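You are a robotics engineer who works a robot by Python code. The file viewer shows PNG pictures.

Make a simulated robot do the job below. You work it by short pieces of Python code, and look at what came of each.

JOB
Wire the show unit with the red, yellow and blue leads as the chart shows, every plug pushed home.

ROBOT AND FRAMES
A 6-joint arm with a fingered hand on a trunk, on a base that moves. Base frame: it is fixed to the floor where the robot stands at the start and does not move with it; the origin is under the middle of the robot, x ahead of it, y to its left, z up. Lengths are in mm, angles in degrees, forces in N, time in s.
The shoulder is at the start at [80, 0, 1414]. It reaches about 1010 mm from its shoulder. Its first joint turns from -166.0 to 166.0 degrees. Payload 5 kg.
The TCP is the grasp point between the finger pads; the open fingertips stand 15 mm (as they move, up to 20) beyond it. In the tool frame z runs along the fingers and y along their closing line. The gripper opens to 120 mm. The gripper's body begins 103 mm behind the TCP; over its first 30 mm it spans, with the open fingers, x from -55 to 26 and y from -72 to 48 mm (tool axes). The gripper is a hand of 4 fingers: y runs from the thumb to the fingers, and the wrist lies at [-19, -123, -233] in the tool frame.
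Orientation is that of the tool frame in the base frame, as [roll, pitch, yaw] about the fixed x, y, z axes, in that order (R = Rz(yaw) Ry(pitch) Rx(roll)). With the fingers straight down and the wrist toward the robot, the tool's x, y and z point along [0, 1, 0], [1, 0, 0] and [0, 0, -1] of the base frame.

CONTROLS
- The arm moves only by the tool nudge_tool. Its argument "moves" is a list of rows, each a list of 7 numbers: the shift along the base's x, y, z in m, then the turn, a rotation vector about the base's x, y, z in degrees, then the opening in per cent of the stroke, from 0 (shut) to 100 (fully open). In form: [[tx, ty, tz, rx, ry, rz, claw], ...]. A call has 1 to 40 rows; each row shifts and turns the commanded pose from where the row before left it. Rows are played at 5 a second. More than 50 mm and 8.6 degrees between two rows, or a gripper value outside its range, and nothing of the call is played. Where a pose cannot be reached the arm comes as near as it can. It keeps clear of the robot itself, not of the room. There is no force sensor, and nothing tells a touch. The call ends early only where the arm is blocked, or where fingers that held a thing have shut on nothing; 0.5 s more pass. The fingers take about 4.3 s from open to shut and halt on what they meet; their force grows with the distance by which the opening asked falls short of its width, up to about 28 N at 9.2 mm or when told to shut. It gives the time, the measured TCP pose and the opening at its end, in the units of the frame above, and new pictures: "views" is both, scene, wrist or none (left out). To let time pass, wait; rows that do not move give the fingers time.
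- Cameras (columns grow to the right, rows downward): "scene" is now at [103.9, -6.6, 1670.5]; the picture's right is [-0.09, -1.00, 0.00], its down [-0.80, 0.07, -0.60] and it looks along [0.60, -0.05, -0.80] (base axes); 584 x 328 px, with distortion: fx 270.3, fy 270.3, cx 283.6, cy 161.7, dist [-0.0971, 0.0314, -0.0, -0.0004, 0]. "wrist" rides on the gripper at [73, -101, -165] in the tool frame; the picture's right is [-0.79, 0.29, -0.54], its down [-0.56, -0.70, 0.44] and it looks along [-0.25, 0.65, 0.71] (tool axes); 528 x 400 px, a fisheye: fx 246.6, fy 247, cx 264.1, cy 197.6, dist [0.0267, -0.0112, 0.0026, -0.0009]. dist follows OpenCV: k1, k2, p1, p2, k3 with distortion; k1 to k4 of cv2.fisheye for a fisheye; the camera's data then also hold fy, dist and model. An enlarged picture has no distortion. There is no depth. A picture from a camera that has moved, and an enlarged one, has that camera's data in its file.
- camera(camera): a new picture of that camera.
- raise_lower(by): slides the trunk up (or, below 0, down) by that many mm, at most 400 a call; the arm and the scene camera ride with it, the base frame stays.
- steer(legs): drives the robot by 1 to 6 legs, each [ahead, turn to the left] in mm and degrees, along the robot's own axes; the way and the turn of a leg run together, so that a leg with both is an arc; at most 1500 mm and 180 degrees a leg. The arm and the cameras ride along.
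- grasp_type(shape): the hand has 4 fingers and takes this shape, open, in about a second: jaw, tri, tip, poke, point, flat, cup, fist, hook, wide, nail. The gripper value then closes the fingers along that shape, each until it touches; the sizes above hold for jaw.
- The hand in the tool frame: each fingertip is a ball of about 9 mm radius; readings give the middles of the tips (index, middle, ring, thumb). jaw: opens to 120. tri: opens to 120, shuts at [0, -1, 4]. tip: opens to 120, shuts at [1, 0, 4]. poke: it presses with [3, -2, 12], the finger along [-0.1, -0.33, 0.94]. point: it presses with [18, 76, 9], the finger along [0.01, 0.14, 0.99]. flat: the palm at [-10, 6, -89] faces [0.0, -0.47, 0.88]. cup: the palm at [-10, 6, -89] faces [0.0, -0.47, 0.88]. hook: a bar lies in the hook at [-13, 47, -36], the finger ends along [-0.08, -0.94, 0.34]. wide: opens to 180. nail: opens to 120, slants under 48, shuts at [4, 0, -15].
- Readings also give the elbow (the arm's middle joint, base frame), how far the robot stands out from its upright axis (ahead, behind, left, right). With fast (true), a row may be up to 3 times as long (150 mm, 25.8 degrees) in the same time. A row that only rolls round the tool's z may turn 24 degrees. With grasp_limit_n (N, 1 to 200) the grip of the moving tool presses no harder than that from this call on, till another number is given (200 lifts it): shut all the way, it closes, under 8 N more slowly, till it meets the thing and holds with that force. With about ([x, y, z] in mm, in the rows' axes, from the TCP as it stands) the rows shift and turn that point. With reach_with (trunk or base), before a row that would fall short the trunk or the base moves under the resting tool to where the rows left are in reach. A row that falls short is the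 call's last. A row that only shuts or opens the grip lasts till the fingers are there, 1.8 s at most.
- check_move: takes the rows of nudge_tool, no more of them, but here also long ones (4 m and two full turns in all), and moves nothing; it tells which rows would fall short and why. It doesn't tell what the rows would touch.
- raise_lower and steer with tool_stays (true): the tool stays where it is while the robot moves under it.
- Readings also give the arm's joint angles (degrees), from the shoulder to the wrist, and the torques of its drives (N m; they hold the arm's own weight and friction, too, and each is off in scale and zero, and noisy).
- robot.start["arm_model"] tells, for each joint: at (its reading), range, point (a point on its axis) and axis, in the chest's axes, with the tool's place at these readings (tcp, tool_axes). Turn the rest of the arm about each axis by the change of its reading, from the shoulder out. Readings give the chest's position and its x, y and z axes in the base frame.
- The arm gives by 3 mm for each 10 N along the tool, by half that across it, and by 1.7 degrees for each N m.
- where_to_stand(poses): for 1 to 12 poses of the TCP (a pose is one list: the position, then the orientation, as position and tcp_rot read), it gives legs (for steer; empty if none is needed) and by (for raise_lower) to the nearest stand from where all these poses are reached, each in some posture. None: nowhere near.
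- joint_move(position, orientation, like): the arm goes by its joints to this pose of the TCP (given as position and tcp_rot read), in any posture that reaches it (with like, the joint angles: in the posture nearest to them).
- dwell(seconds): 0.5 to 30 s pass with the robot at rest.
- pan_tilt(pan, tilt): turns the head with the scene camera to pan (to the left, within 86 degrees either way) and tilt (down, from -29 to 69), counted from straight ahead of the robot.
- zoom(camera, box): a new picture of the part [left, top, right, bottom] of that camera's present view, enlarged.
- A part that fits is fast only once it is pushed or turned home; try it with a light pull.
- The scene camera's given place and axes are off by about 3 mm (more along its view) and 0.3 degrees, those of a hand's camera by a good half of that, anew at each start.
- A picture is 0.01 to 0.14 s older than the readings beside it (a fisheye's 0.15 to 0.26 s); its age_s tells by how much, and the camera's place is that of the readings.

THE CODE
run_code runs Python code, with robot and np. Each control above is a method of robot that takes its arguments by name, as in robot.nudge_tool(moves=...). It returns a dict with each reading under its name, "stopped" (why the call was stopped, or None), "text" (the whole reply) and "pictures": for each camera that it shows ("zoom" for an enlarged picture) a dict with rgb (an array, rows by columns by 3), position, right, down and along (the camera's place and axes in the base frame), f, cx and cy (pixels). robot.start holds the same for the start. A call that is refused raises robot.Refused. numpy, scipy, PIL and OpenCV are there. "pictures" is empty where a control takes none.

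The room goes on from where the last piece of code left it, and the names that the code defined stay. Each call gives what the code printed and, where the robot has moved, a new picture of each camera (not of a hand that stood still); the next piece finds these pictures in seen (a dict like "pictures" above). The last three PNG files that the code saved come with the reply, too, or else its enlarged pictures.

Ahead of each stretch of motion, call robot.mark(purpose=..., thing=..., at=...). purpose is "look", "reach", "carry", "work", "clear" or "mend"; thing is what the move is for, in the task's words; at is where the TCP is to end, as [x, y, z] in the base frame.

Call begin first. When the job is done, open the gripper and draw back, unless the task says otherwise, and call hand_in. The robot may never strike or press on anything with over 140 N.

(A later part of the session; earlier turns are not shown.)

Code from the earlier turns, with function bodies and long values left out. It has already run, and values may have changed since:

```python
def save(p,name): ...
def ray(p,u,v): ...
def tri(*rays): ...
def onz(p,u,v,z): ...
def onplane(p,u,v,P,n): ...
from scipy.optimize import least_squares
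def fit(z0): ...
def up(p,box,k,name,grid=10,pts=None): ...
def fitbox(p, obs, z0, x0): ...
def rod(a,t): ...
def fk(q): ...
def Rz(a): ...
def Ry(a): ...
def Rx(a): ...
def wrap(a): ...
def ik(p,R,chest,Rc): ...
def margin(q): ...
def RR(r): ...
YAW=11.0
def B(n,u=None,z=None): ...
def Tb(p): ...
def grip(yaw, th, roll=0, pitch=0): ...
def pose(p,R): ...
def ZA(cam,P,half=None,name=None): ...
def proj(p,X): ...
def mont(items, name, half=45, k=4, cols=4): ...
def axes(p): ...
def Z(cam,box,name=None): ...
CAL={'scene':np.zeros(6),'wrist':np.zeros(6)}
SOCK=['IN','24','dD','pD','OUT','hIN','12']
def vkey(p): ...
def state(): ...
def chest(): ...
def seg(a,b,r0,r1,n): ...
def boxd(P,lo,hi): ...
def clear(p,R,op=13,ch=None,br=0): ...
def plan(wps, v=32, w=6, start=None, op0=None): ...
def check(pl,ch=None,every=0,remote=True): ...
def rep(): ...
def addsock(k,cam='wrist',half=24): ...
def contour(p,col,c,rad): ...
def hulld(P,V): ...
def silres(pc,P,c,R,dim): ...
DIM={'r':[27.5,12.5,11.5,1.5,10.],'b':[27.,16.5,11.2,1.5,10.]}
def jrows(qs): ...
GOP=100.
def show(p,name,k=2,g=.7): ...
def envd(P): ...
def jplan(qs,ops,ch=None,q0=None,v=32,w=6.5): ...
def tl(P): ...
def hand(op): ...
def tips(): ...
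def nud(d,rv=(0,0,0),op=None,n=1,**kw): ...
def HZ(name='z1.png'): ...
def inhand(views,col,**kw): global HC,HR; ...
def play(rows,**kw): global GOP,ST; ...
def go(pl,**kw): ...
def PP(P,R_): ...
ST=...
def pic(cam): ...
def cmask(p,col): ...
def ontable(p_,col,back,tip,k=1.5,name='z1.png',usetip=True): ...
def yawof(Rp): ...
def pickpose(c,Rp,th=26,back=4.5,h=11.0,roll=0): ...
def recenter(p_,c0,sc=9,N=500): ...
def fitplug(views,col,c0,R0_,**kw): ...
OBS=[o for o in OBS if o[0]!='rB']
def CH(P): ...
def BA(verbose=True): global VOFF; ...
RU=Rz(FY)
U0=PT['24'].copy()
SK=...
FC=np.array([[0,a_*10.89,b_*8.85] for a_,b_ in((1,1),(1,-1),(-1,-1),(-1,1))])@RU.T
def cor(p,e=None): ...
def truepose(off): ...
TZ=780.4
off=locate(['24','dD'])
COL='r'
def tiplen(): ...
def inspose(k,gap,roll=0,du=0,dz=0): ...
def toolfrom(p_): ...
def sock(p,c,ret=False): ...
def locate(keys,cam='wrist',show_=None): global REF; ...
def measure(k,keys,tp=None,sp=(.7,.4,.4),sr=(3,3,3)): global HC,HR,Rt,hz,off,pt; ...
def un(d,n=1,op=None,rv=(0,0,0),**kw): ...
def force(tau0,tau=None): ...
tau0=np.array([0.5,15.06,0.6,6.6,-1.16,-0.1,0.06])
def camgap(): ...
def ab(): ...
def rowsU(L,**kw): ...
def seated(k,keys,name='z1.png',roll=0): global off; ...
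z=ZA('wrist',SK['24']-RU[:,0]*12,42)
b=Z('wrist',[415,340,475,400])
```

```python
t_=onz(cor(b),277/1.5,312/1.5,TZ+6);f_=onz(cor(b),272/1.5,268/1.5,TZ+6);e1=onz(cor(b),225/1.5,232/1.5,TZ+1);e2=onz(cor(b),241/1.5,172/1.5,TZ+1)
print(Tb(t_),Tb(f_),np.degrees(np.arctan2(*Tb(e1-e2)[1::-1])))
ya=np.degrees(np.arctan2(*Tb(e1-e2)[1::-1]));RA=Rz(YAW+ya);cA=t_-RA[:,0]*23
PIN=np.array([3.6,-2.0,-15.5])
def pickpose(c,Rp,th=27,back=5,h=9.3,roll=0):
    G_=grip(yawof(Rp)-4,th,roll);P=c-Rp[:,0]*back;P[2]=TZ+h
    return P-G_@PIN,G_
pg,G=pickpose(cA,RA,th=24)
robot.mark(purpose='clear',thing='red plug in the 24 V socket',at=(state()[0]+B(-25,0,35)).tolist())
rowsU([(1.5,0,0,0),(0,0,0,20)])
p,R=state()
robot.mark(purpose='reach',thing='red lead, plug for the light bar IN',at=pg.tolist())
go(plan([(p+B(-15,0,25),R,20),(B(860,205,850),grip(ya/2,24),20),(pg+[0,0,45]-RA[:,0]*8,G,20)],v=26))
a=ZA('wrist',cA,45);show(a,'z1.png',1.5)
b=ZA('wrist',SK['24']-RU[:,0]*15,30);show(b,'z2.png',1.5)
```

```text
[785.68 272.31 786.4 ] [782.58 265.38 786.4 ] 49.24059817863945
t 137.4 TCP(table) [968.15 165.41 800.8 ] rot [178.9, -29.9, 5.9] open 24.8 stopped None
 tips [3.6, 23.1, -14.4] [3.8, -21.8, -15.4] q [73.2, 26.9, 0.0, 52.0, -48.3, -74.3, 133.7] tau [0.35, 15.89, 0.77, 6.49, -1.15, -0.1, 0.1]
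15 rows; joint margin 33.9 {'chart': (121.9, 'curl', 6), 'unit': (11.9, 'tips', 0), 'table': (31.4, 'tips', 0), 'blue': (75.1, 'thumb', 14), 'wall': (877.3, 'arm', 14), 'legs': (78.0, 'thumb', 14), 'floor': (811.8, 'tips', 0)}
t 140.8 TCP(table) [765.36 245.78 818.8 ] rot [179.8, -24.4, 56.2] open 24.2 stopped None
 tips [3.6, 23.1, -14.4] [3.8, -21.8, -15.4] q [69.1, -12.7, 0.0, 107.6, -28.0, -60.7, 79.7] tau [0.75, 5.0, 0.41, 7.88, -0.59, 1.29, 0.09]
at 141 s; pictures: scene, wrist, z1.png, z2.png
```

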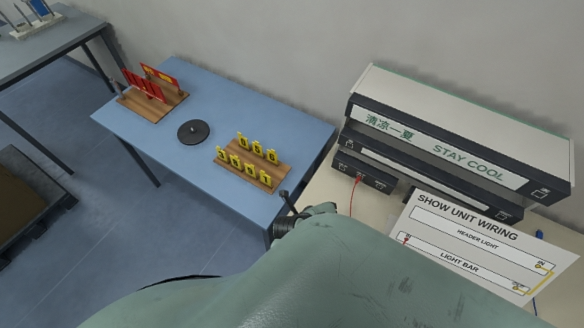

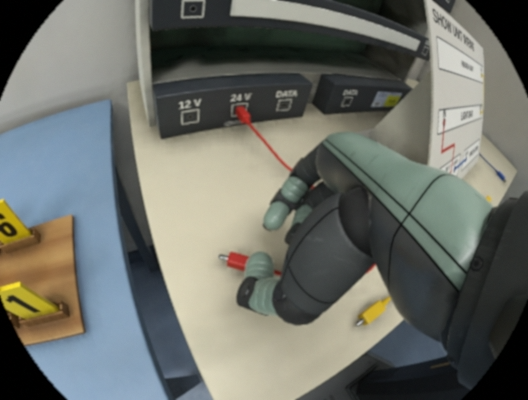

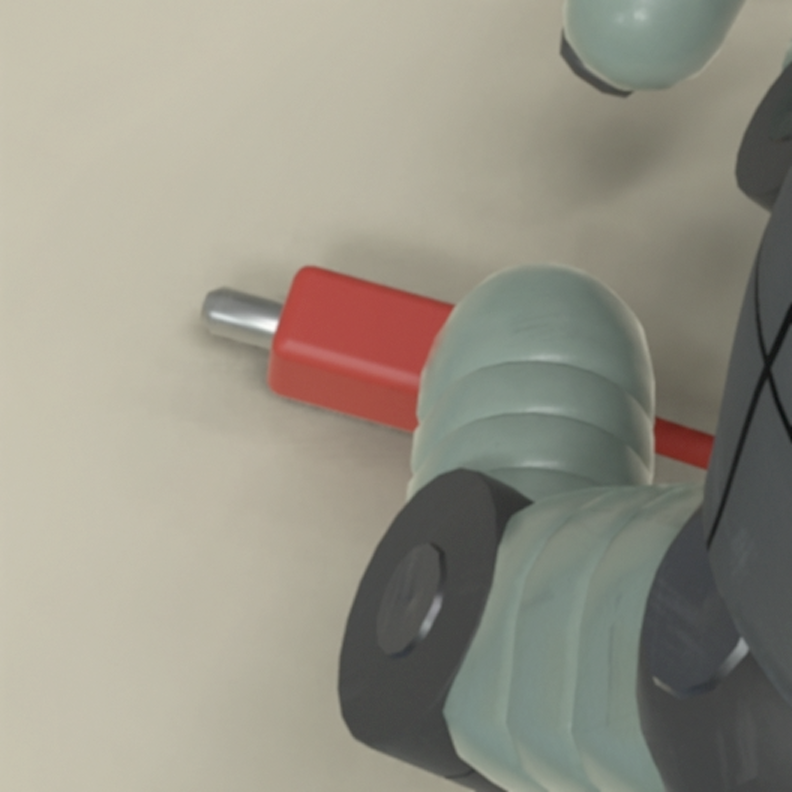

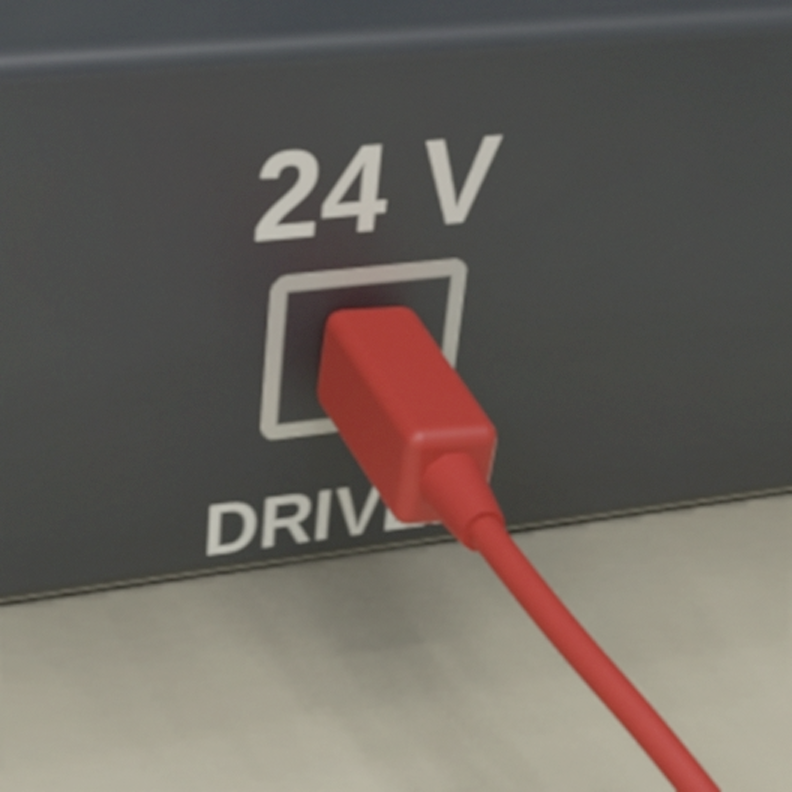

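```python
a['off']=off=locate(['12','dD','IN','pD']);pt,Rt=toolfrom(a)
t_=onz(cor(a),205/1.5,307/1.5,TZ+6.2)
cA,RA,_=fitplug([(a,(205/1.5,307/1.5))],'r',t_-RA[:,0]*23,Rz(YAW+ya),sp=(3,3,.4),sr=(1,1,8),name='z2.png')
pg,G=pickpose(cA,RA,th=27,back=4.5)
go(plan([(pg+[0,0,14],G,20),(pg,G,20)],v=12,start=(pt,Rt)));print(Tb(pg),tips())
off=locate(['12','dD','pD']);a=HZ();a['off']=off;pt,Rt=toolfrom(a)
cA,RA,_=fitplug([(a,None)],'r',cA,RA,sp=(3,3,.4),sr=(1,1,8),name='z3.png');print('pinch in plug frame',(pt+Rt@PIN-cA)@RA)
```

```text
['12', 'dD', 'IN', 'pD'] view off [-1.3  -1.11  0.77 -0.03  0.14  0.14] cost 5.8 pose spread [0. 0. 0.]
d [ 0.29 -0.75 -0.51 -2.78  0.95  0.4 ] sd [0.08 0.19 0.38 0.67 0.67 0.39] dim [27.6  12.81 11.8   2.08  9.2 ] shift [ 0. -0.] cost 33.9
centre [773.77 255.51 786.09] tip [788.66 273.03 785.71] roll,pitch,yaw [-2.77  0.96 49.62]
6 rows; joint margin 40.4 {'chart': (156.4, 'curl', 0), 'unit': (165.9, 'index', 3), 'table': (-3.4, 'tips', 5), 'blue': (68.5, 'thumb', 3), 'wall': (877.3, 'arm', 0), 'legs': (36.2, 'thumb', 5), 'floor': (777.0, 'tips', 5)}
t 142.3 TCP(table) [774.16 253.34 775.8 ] rot [179.9, -26.6, 56.9] open 24.2 stopped None
 tips [3.6, 23.1, -14.4] [3.8, -21.8, -15.4] q [69.6, -11.6, 0.0, 98.4, -29.4, -51.2, 84.1] tau [0.57, 4.64, 0.91, 7.56, -0.6, 1.04, -0.01]
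[774.96 253.43 774.26] [[788.47 234.95 790.32]
 [756.07 266.03 791.24]]
['12', 'dD', 'pD'] view off [-0.47 -0.41  0.63  0.22  0.18  0.12] cost 4.7 pose spread [0. 0. 0.]
d [ 0.15  0.19 -0.14 -0.9  -0.33 -0.18] sd [0.07 0.18 0.32 0.82 0.72 0.43] dim [27.6  12.81 11.8   2.08  9.2 ] shift [ 0. -0.] cost 35.2
centre [773.72 255.74 785.94] tip [788.67 273.22 785.69] roll,pitch,yaw [-3.68  0.61 49.45]
pinch in plug frame [-3.8  -0.67  4.91]
at 142 s; pictures: scene, wrist, z2.png, z1.png, z3.png
```

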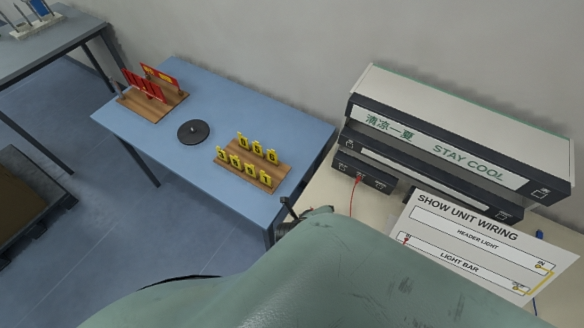

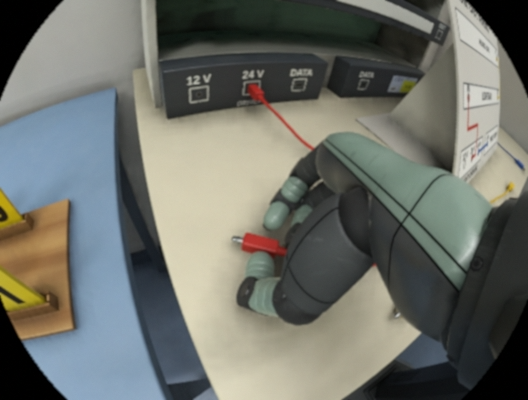

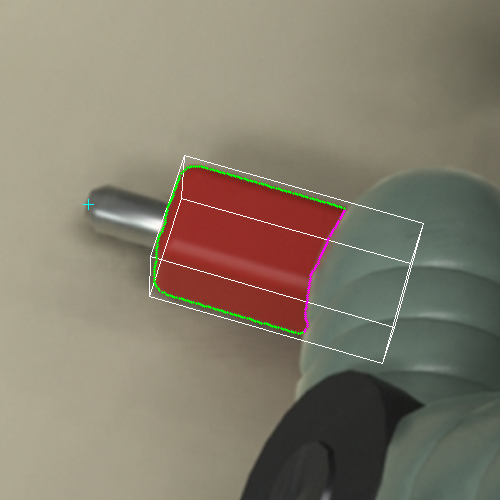

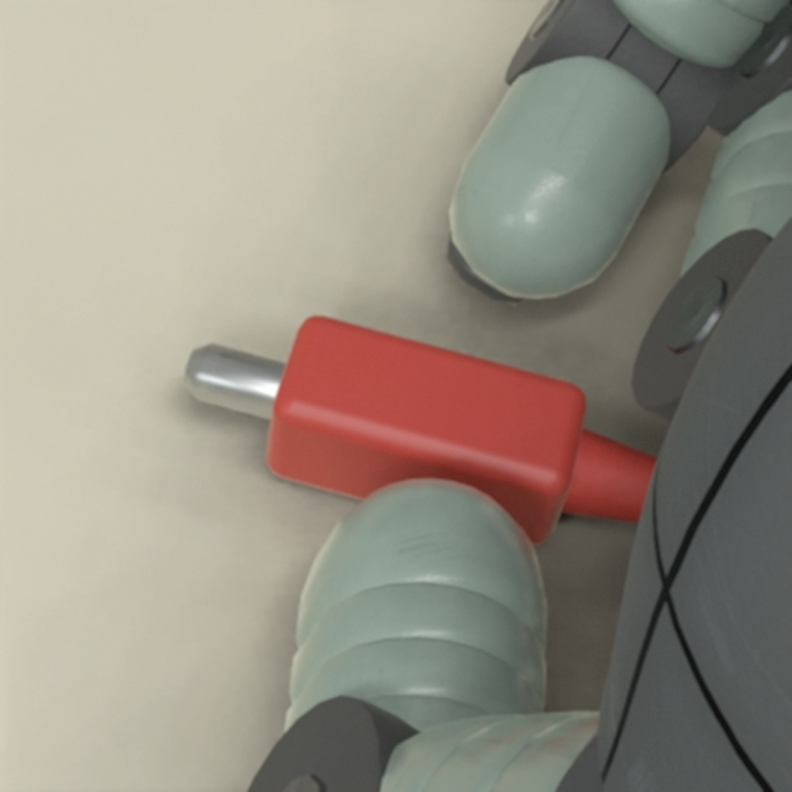

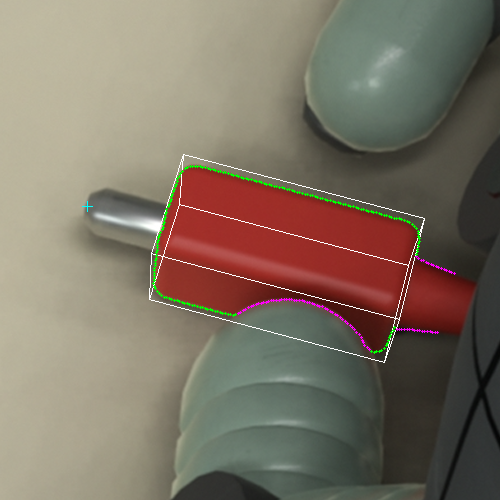

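```python
tau0=np.array(ST['joint torques'])
d=(RA@np.array([-1,.5,0])+[0,0,-2.8])/1000
play([[*d,0,0,0,20],[0,0,0,0,0,0,20],[0,0,0,0,0,0,0],[0,0,0,0,0,0,0]],grasp_limit_n=6);print(tips(),force(tau0))
off=locate(['12','dD','pD']);a=HZ();a['off']=off;pt,Rt=toolfrom(a)
c,Rp,_=fitplug([(a,None)],'r',cA,RA,sp=(2,2,.4),sr=(3,2,8),name='z3.png');print('pinch in plug frame',(pt+Rt@PIN-c)@Rp)
HC=Rt.T@(c-pt);HR=Rt.T@Rp;print(HC,HR[:,0])
for ro in (-3,5,12,20): print(ro,clear(*inspose('IN',-9.5,ro)))
```

```text
t 144.5 TCP(table) [772.92 254.8  774.7 ] rot [179.9, -26.7, 56.9] open 7.2 stopped None
 tips [5.2, 10.3, -15.3] [3.6, -15.6, -16.7] q [69.4, -11.7, 0.0, 98.2, -29.6, -51.0, 84.4] tau [0.23, 3.4, 0.44, 5.64, -0.56, 0.53, 0.01]
[[778.74 246.05 790.72]
 [758.72 262.61 791.21]] [ 0.71 -0.36 -3.83]
['12', 'dD', 'pD'] view off [-1.11  0.45  1.26 -0.07  0.23  0.2 ] cost 5.7 pose spread [0. 0. 0.]
d [ 0.22  0.34  0.31  1.57 -0.32  2.03] sd [0.08 0.2  0.36 1.62 0.98 0.61] dim [27.6  12.81 11.8   2.08  9.2 ] shift [-0.  0.] cost 46.9
centre [773.59 256.14 786.23] tip [787.91 274.14 786.07] roll,pitch,yaw [-2.09  0.4  51.5 ]
pinch in plug frame [-4.18  0.4   2.44]
[  6.23  -1.95 -11.42] [ 0.88 -0.1   0.46]
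-3 (array([ 66.41,  31.16,   0.  ,  70.24, -46.13, -97.07, 120.83]), {'chart': (188.0, 'index'), 'unit': (4.6, 'tips'), 'table': (166.9, 'tips'), 'blue': (118.3, 'thumb'), 'wall': (973.7, 'index'), 'legs': (290.8, 'curl'), 'floor': (947.3, 'tips')})
5 (array([ 68.86,  29.86,   0.  ,  75.36, -38.5 , -97.18, 119.81]), {'chart': (185.6, 'palm'), 'unit': (4.6, 'tips'), 'table': (166.1, 'tips'), 'blue': (123.4, 'thumb'), 'wall': (969.9, 'index'), 'legs': (288.0, 'curl'), 'floor': (946.5, 'tips')})
12 (array([ 71.24,  28.87,   0.  ,  79.06, -31.58, -97.2 , 119.3 ]), {'chart': (177.6, 'palm'), 'unit': (4.6, 'tips'), 'table': (163.0, 'curl'), 'blue': (128.2, 'thumb'), 'wall': (963.6, 'arm'), 'legs': (285.2, 'curl'), 'floor': (943.4, 'curl')})
20 (array([ 74.19,  27.86,   0.  ,  82.42, -23.43, -97.03, 119.07]), {'chart': (169.4, 'palm'), 'unit': (4.6, 'tips'), 'table': (158.4, 'curl'), 'blue': (133.7, 'thumb'), 'wall': (950.7, 'arm'), 'legs': (281.9, 'curl'), 'floor': (938.8, 'curl')})
at 145 s; pictures: scene, wrist, z1.png, z3.png
```

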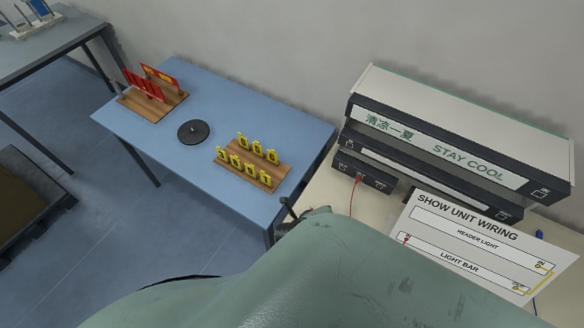

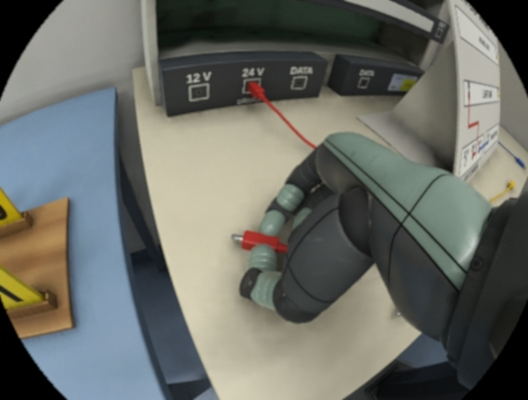

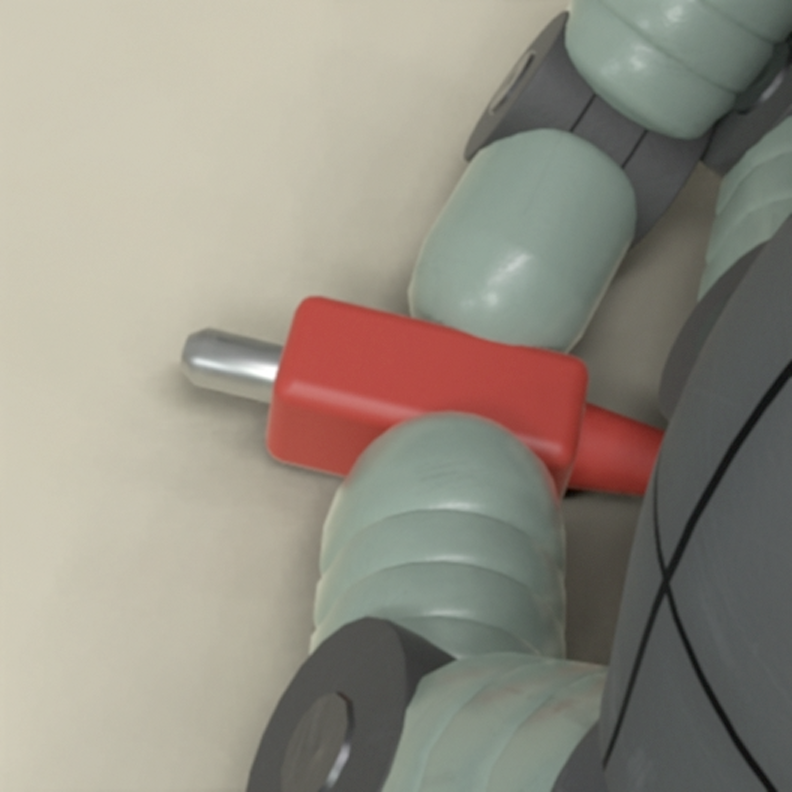

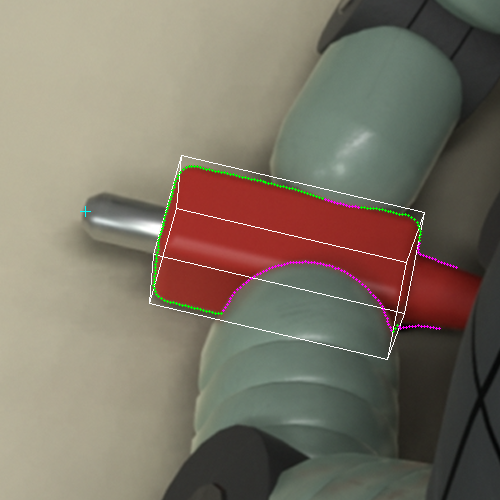

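```python
p1,R1=inspose('IN',10,-2);p2,_=inspose('IN',60,-2,0,-15)
robot.mark(purpose='carry',thing='red lead, plug for the light bar IN',at=p1.tolist())
go(plan([(pt+[0,0,16],Rt,0),(B(830,250,870),grip(20,27),0),(p2,R1,0),(p1,R1,0)],v=20,w=5,start=(pt,Rt)))
robot.dwell(seconds=.5) if False else None
e=measure('IN',['12','IN','dD'])
```

```text
20 rows; joint margin 13.1 {'chart': (160.0, 'palm', 0), 'unit': (24.1, 'tips', 19), 'table': (2.5, 'tips', 0), 'blue': (65.1, 'thumb', 6), 'wall': (876.9, 'arm', 1), 'legs': (43.0, 'thumb', 0), 'floor': (782.9, 'tips', 0)}
t 149.0 TCP(table) [949.75 238.46 943.  ] rot [-179.9, -26.9, 4.5] open 7.2 stopped None
 tips [5.3, 11.1, -14.9] [3.5, -16.2, -17.2] q [66.2, 27.4, 0.0, 77.0, -45.1, -99.1, 119.0] tau [0.19, 15.77, 0.43, 7.28, -1.12, 0.49, 0.13]
dD not found
['12', 'IN'] view off [-2.48 -0.32  2.63 -0.39  0.16 -0.04] cost 24.0 pose spread [0. 0. 0.]
d [-0.1   0.31 -0.26 -0.06 -2.06  0.38] sd [0.08 0.2  0.31 2.72 1.35 0.82] dim [27.6  12.81 11.8   2.08  9.2 ] shift [ 0.   -0.01] cost 61.1
centre [952.4  237.98 952.94] tip [975.39 237.91 953.58] roll,pitch,yaw [-1.56 -1.6  -0.17]
HC [  5.99  -2.24 -11.23] [ 0.9  -0.11  0.42]
TIP-SOCKET (n,u,z) [-10.27  -3.    -4.3 ] rpy [-1.56 -1.6   0.69]
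at 149 s; pictures: scene, wrist, z2.png, z1.png
```

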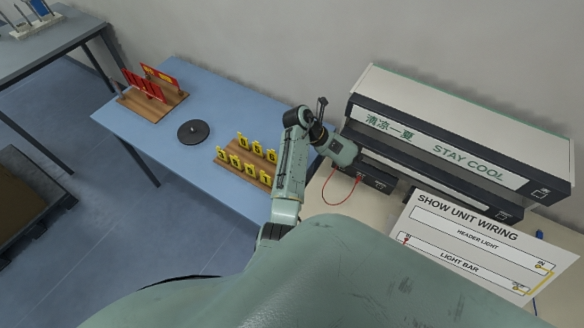

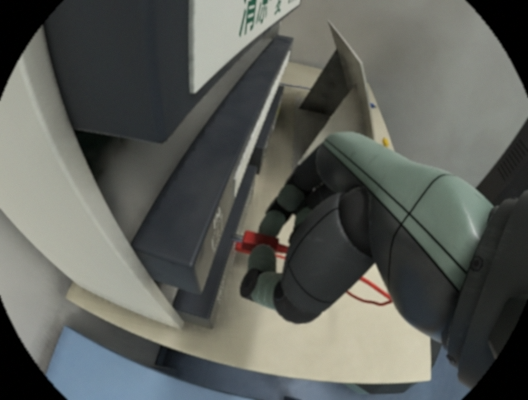

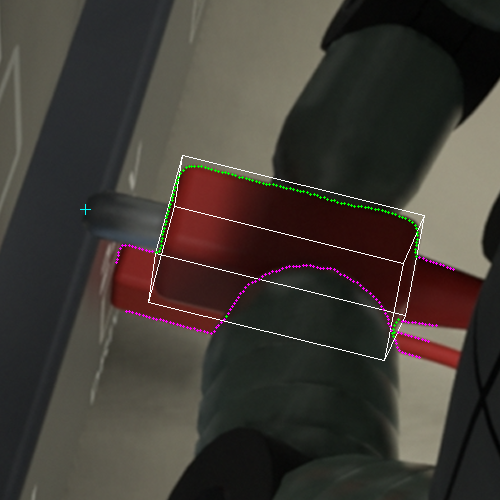

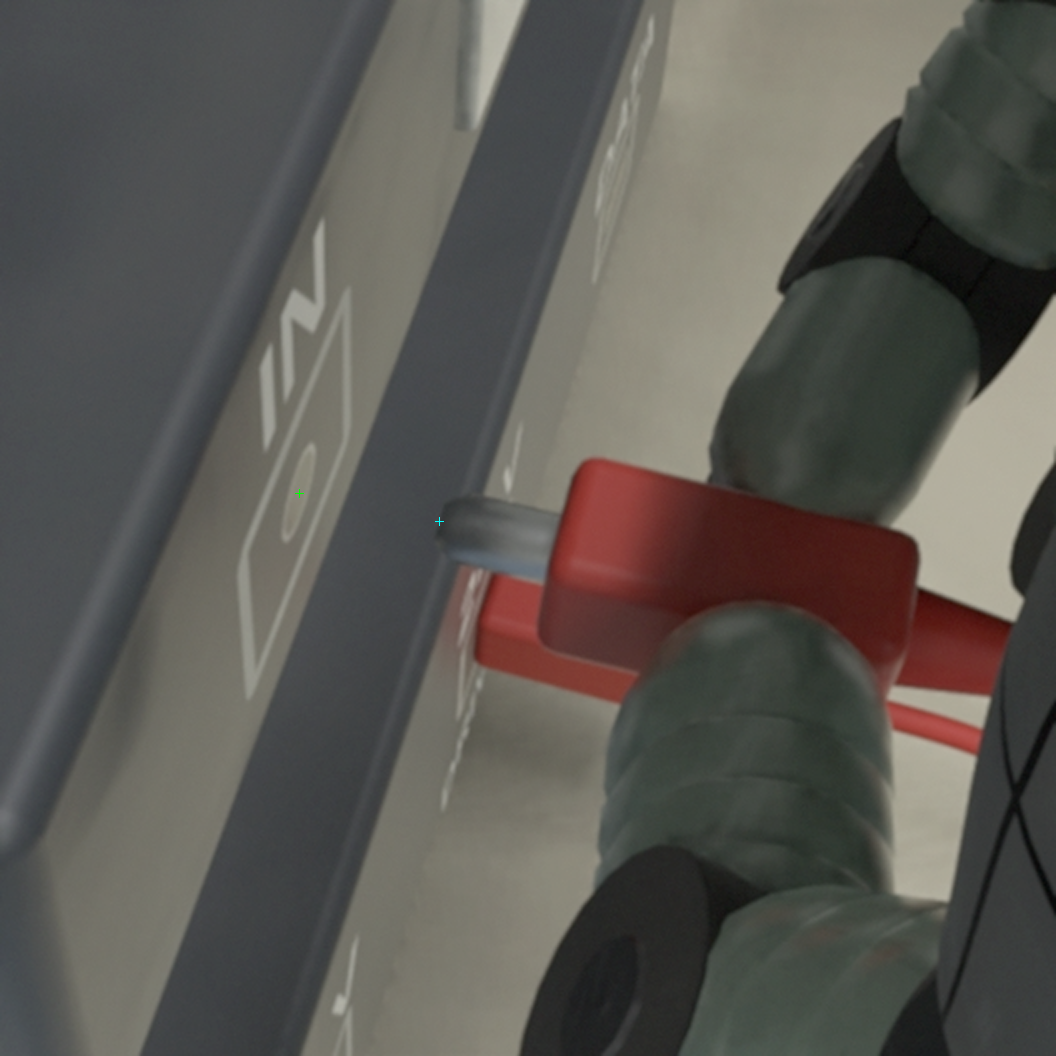

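```python
robot.mark(purpose='work',thing='red plug into the light bar IN',at=inspose('IN',-9.5,-2)[0].tolist())
rowsU([(3,2,3),(4,.9,1.2),(1.5,0,0)])
e=measure('IN',['12','IN'],sp=(.5,.3,.3),sr=(1,1,2))
```

```text
t 150.0 TCP(table) [959.25 241.2  946.  ] rot [-179.8, -26.9, 4.6] open 7.2 stopped None
 tips [5.3, 11.1, -14.9] [3.5, -16.2, -17.2] q [66.2, 29.0, 0.0, 74.8, -45.1, -98.6, 119.3] tau [0.57, 15.68, 0.48, 6.81, -1.14, 0.36, 0.08]
['12', 'IN'] view off [-2.52 -0.11  6.53 -0.77  0.27  0.08] cost 186.7 pose spread [0. 0. 0.]
d [-0.04 -0.03 -0.07  0.01 -0.03  0.12] sd [0.07 0.15 0.24 0.98 0.78 0.53] dim [27.6  12.81 11.8   2.08  9.2 ] shift [-0. -0.] cost 55.7
centre [961.52 239.77 952.98] tip [984.51 239.65 953.63] roll,pitch,yaw [-1.19 -1.64 -0.31]
HC [  5.93  -2.2  -11.19] [ 0.9  -0.11  0.42]
TIP-SOCKET (n,u,z) [-1.17 -1.13 -4.24] rpy [-1.19 -1.64  0.55]
at 150 s; pictures: scene, wrist, z2.png, z1.png
```

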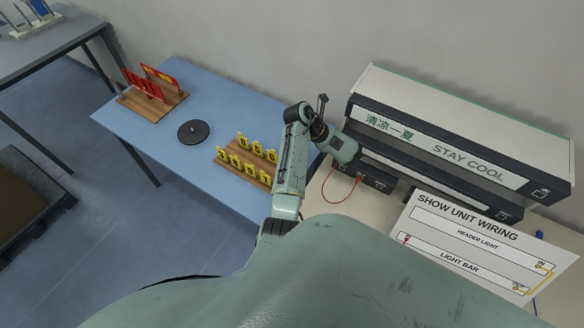

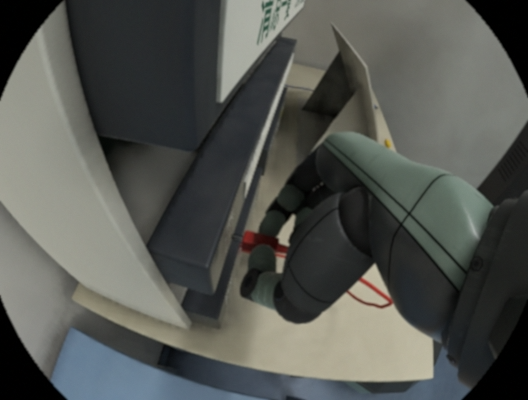

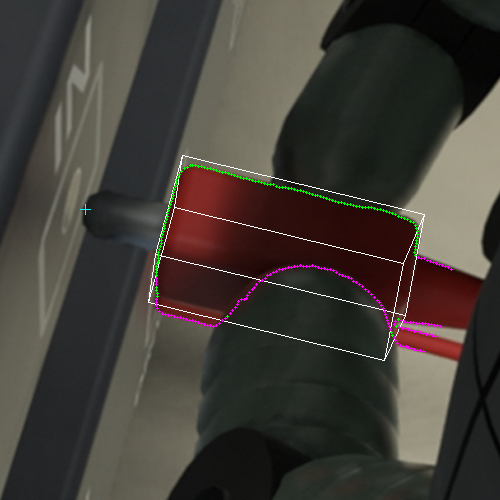

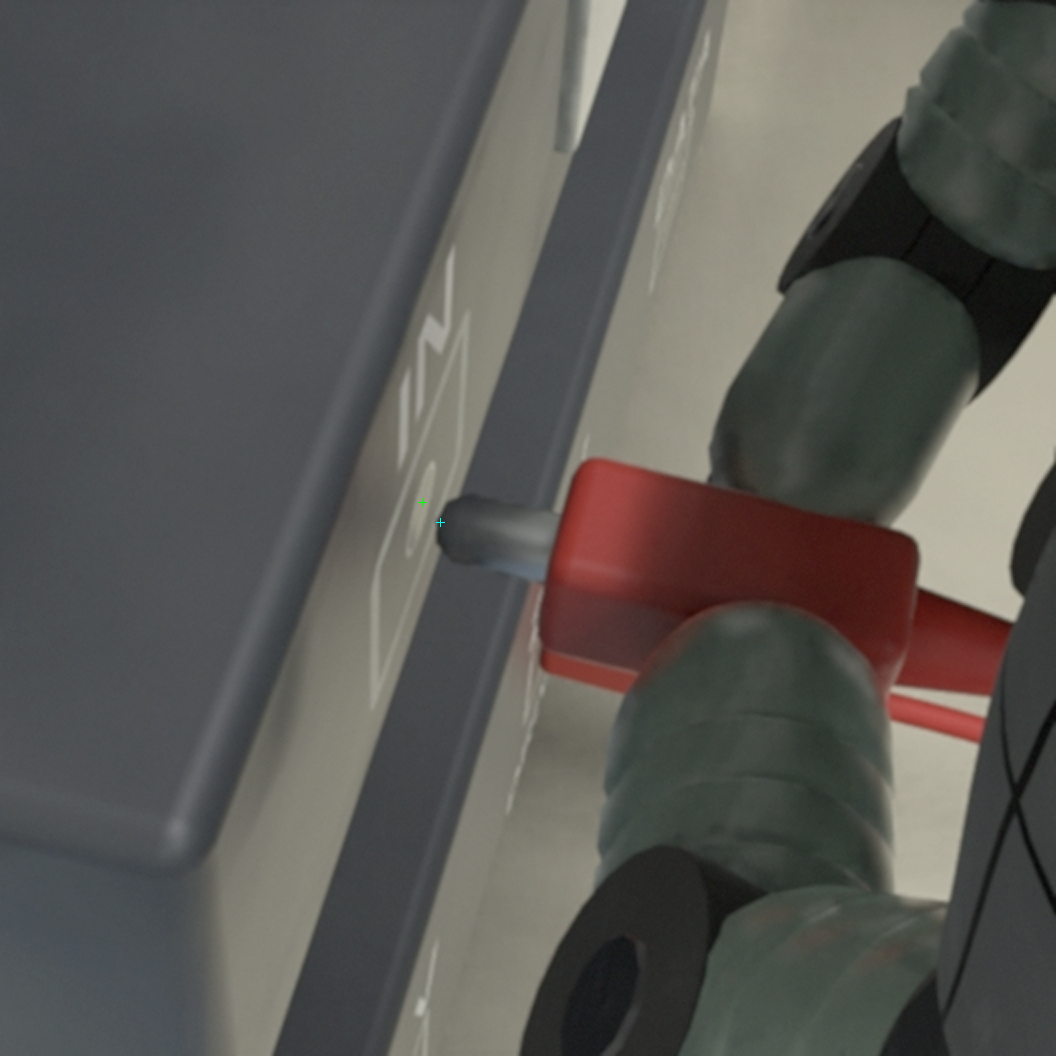

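```python
from scipy.ndimage import map_coordinates,gaussian_filter
FW,FH=11.85,9.8
def fsamples(FW_,FH_):
    P=[];T=[]
    for s_ in(-1,1):
        for t in np.linspace(-.78,.78,16): P+=[(0,t*FW_,s_*FH_),(0,s_*FW_,t*FH_)];T+=[(0,1,0),(0,0,1)]
    return np.array(P)@RU.T,np.array(T,float)@RU.T
def ridge(p_,k,pc=None):
    pc=pc or cor(p_);g=np.asarray(p_['rgb']).astype(np.float32).min(2)
    P,T=fsamples(FW,FH);P=P+SK[k];uv=proj(pc,P);tn=proj(pc,P+T)-uv;tn/=np.linalg.norm(tn,axis=1)[:,None];nr=np.c_[-tn[:,1],tn[:,0]]
    wd=np.abs(((proj(pc,P+1.9*np.cross(RU[:,0],T))-uv)*nr).sum(1));gs=gaussian_filter(g,.9)
    S=lambda Q,im=gs:map_coordinates(im,[Q[...,1],Q[...,0]],order=1,mode='nearest')
    sh=np.array([(i,j) for i in range(-45,46) for j in range(-45,46)],float);Q=uv[None]+sh[:,None];o=(nr*(wd*.8+2)[:,None])[None]
    sc=np.sqrt(np.clip(S(Q)-np.maximum(S(Q+o),S(Q-o)),0,None)).sum(1);uv=uv+sh[sc.argmax()];out=[]
    for i in range(len(P)):
        h=wd[i]*.5+5;s=np.arange(-h,h+.01,.25);pr=np.mean([S(uv[i]+s[:,None]*nr[i]+a_*tn[i]) for a_ in(-2,-1,0,1,2)],0)
        m=np.abs(s)<h-2.5;j=np.where(m)[0][pr[m].argmax()];l0,r0=pr[:j+1].min(),pr[j:].min();amp=pr[j]-max(l0,r0)
        if amp<3 or abs(l0-r0)>amp*.7: continue
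        tl_,tr_=(pr[j]+l0)/2,(pr[j]+r0)/2;a_=j;b_=j
        while pr[a_]>tl_: a_-=1
        while pr[b_]>tr_: b_+=1
        xa=s[a_]+.25*(tl_-pr[a_])/(pr[a_+1]-pr[a_]);xb=s[b_]-.25*(tr_-pr[b_])/(pr[b_-1]-pr[b_])
        out.append((i,uv[i]+nr[i]*(xa+xb)/2,nr[i]))
    return np.array([o_[0] for o_ in out],int),np.array([o_[1] for o_ in out]),np.array([o_[2] for o_ in out])
for k,p_,m in OBS:
    if k in SOCK and p_['cam']=='wrist':
        pc=cor(p_,CAL['wrist']+VOFF[vkey(p_)]);I,Q,N=ridge(p_,k,pc)
        s=least_squares(lambda x:((proj(pc,SK[k]+fsamples(x[0],x[1])[0][I])+x[2:]-Q)*N).sum(1),[FW,FH,0,0],loss='soft_l1',f_scale=.5);print(k,len(I),np.round(s.x[:2],3).tolist(),round(float(np.std(s.fun)),2))
```

```text
IN 62 [11.965, 9.963] 0.05
24 62 [11.962, 9.958] 0.03
dD 64 [11.986, 9.977] 0.03
hIN 64 [11.94, 9.943] 0.02
dD 62 [11.991, 9.987] 0.07
pD 60 [11.974, 9.984] 0.14
IN 64 [11.969, 9.967] 0.02
24 64 [11.965, 9.961] 0.03
dD 64 [11.964, 9.962] 0.03
24 64 [11.96, 9.903] 0.06
dD 64 [11.983, 9.912] 0.1
pD 62 [12.006, 9.918] 0.1
12 64 [11.966, 9.919] 0.03
12 62 [11.986, 9.977] 0.04
at 150 s; pictures: none, as the robot has not moved
```

```python
FW,FH=11.99,9.98
SK={k:U0+RU@np.array([0,a_,b_]) for k,(a_,b_) in {'12':(75,0),'24':(0,0),'dD':(-80,0),'pD':(-230,0),'IN':(75,147.5),'OUT':(-435,147.5),'hIN':(-435,295)}.items()}
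def locate(keys,cam='wrist'):
    D=[];p0=pic(cam)
    for k in keys:
        uv=proj(cor(p0),SK[k]+FC*1.6);half=max(24 if cam=='wrist' else 28,np.ptp(uv,axis=0).max()*.6)
        p_=ZA(cam,SK[k],min(half,150));I,Q,N=ridge(p_,k)
        if len(I)>14: D.append((k,p_,SK[k]+fsamples(FW,FH)[0][I],Q,N))
    sg=np.array([1.5,1.5,1.5,.4,.4,.4] if cam=='wrist' else [1.5,1.5,1.5,.1,.1,.1])
    def parts(e): return [((proj(cor(p_,CAL[cam]+e),P)-Q)*N).sum(1) for k,p_,P,Q,N in D]
    def res(e,c): r_=np.concatenate(parts(e));return np.r_[e/sg,r_/np.sqrt(1+(r_/c)**2)/.5]
    x=np.zeros(6)
    for c in(50,3,.7): s=least_squares(res,x,args=(c,));x=s.x
    print([(d[0],len(d[2]),round(float(np.median(np.abs(r_))),2)) for d,r_ in zip(D,parts(x))],'view off',x,'sd',np.sqrt(np.diag(np.linalg.inv(s.jac.T@s.jac)))[:3])
    return x
locate(['IN']);locate(['12'])
e=measure('IN',['12','IN'],tp=(439,528),sp=(.5,.3,.3),sr=(1,1,2))
```

```text
[('IN', 56, 0.04)] view off [-1.09  0.39  0.11 -0.15  0.13  0.05] sd [0.45 0.82 0.95]
[('12', 46, 0.12)] view off [-0.55  0.04 -0.49 -0.18  0.1   0.11] sd [0.69 1.22 1.36]
[('12', 46, 0.11), ('IN', 56, 0.05)] view off [-1.33  0.3   0.42 -0.19  0.19  0.03] sd [0.21 0.19 0.83]
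d [-0.02  0.01 -0.03  0.18  0.34  0.46] sd [0.07 0.15 0.23 0.98 0.71 0.47] dim [27.6  12.81 11.8   2.08  9.2 ] shift [-0. -0.] cost 58.3
centre [960.74 242.28 958.35] tip [983.73 242.41 958.92] roll,pitch,yaw [-1.57 -1.42  0.32]
HC [  5.9   -2.2  -11.17] [ 0.9  -0.12  0.43]
TIP-SOCKET (n,u,z) [-2.    1.62  0.99] rpy [-1.57 -1.42  1.17]
at 150 s; pictures: z2.png, z1.png
```

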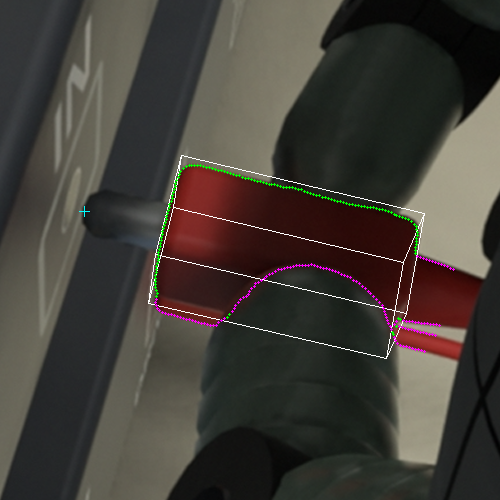

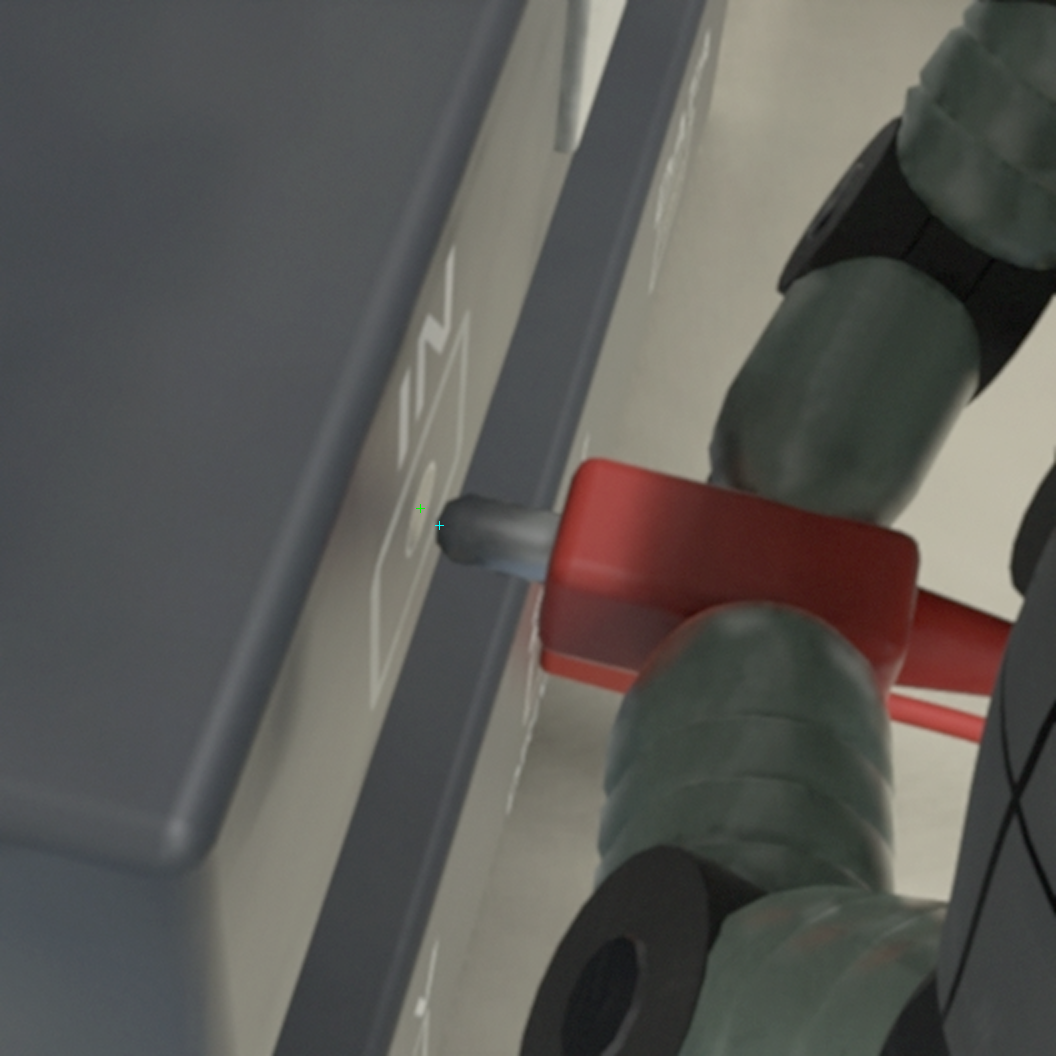

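```python
tau0=np.array(ST['joint torques'])
rowsU([(.8,-1.5,-.7),(1.2,0,0),(1.8,0,0)]);print('F',force(tau0))
e=measure('IN',['12','IN'],sp=(1,.4,.4),sr=(1,2,3))
```

```text
t 151.0 TCP(table) [961.04 238.91 944.8 ] rot [-179.8, -26.9, 4.6] open 7.3 stopped None
 tips [5.3, 11.1, -14.9] [3.5, -16.2, -17.2] q [66.6, 29.2, 0.0, 74.4, -45.0, -98.3, 119.2] tau [-0.09, 16.76, 0.52, 6.96, -1.31, 0.76, 0.28]
F [1.21 0.57 1.05]
[('12', 47, 0.12), ('IN', 54, 0.08)] view off [-2.9  -0.6   1.36 -0.18  0.18  0.06] sd [0.21 0.19 0.91]
d [-0.47  0.07 -0.1  -0.04 -0.37  1.98] sd [0.07 0.18 0.3  0.97 0.97 0.61] dim [27.6  12.81 11.8   2.08  9.2 ] shift [-0. -0.] cost 54.4
centre [963.49 239.76 957.3 ] tip [986.46 240.69 957.99] roll,pitch,yaw [-1.66 -1.7   2.32]
HC [  5.42  -2.22 -11.28] [ 0.89 -0.15  0.42]
TIP-SOCKET (n,u,z) [ 0.76 -0.05  0.06] rpy [-1.66 -1.7   3.18]
at 151 s; pictures: scene, wrist, z2.png, z1.png
```

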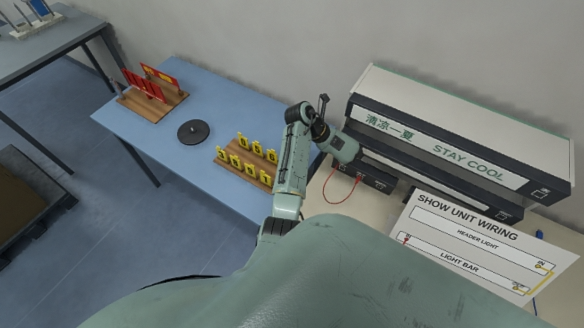

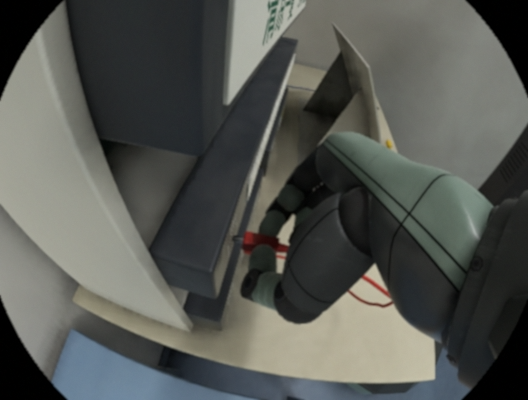

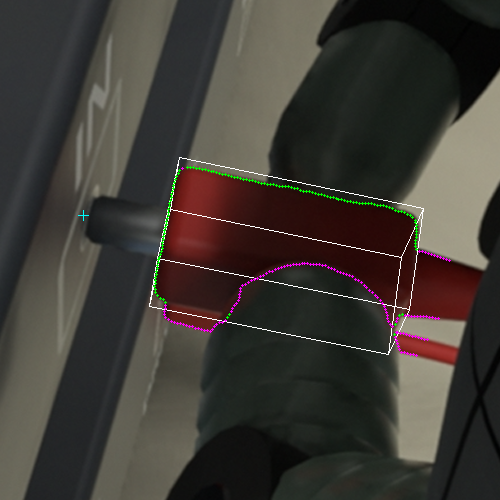

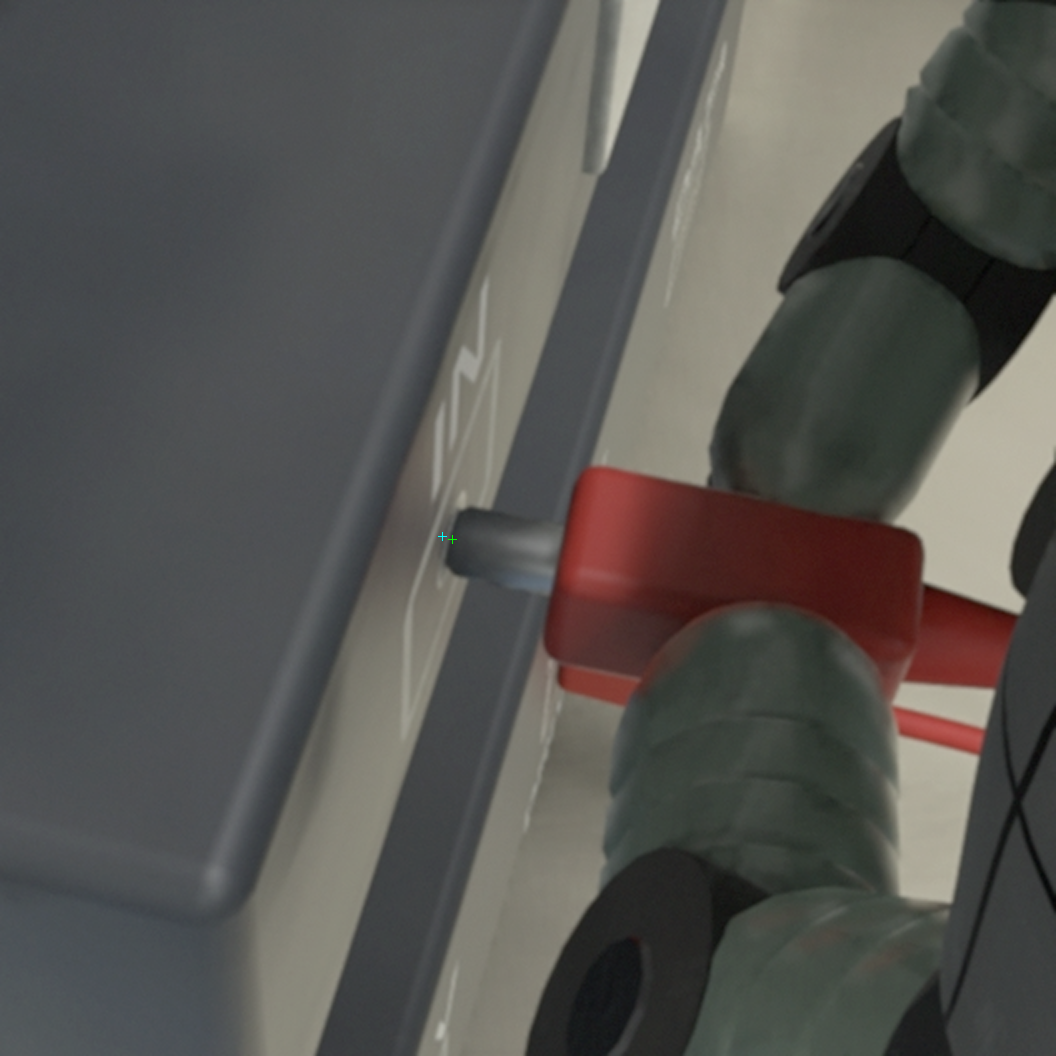

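```python
rowsU([(1,1,.2),(2,.6,.2),(2,.3,0),(2,.3,0),(2,.3,0)],grasp_limit_n=16);print('F',force(tau0))
e=measure('IN',['12','IN'],sp=(2,.6,.6),sr=(1,2,3))
```

```text
t 152.3 TCP(table) [967.13 241.4  946.  ] rot [-179.9, -26.8, 4.6] open 6.2 stopped None
 tips [5.3, 11.1, -14.9] [2.3, -15.3, -17.5] q [66.7, 30.4, 0.0, 72.5, -44.9, -97.8, 119.6] tau [0.29, 19.46, 0.14, 7.63, -1.29, 2.69, 0.37]
F [10.01  1.27 -0.67]
[('12', 38, 0.32), ('IN', 38, 0.17)] view off [-0.89  0.06  0.07 -0.05  0.24  0.15] sd [0.23 0.33 1.33]
d [-1.64 -0.54  0.31 -0.16  1.52 -1.29] sd [0.08 0.24 0.39 0.97 1.1  0.67] dim [27.6  12.81 11.8   2.08  9.2 ] shift [-0.  0.] cost 58.1
centre [966.96 241.51 959.84] tip [989.96 241.85 959.94] roll,pitch,yaw [-1.95 -0.25  0.85]
HC [  4.17  -1.44 -12.24] [ 0.89 -0.13  0.44]
TIP-SOCKET (n,u,z) [4.24 1.16 2.01] rpy [-1.95 -0.25  1.7 ]
at 152 s; pictures: scene, wrist, z2.png, z1.png
```

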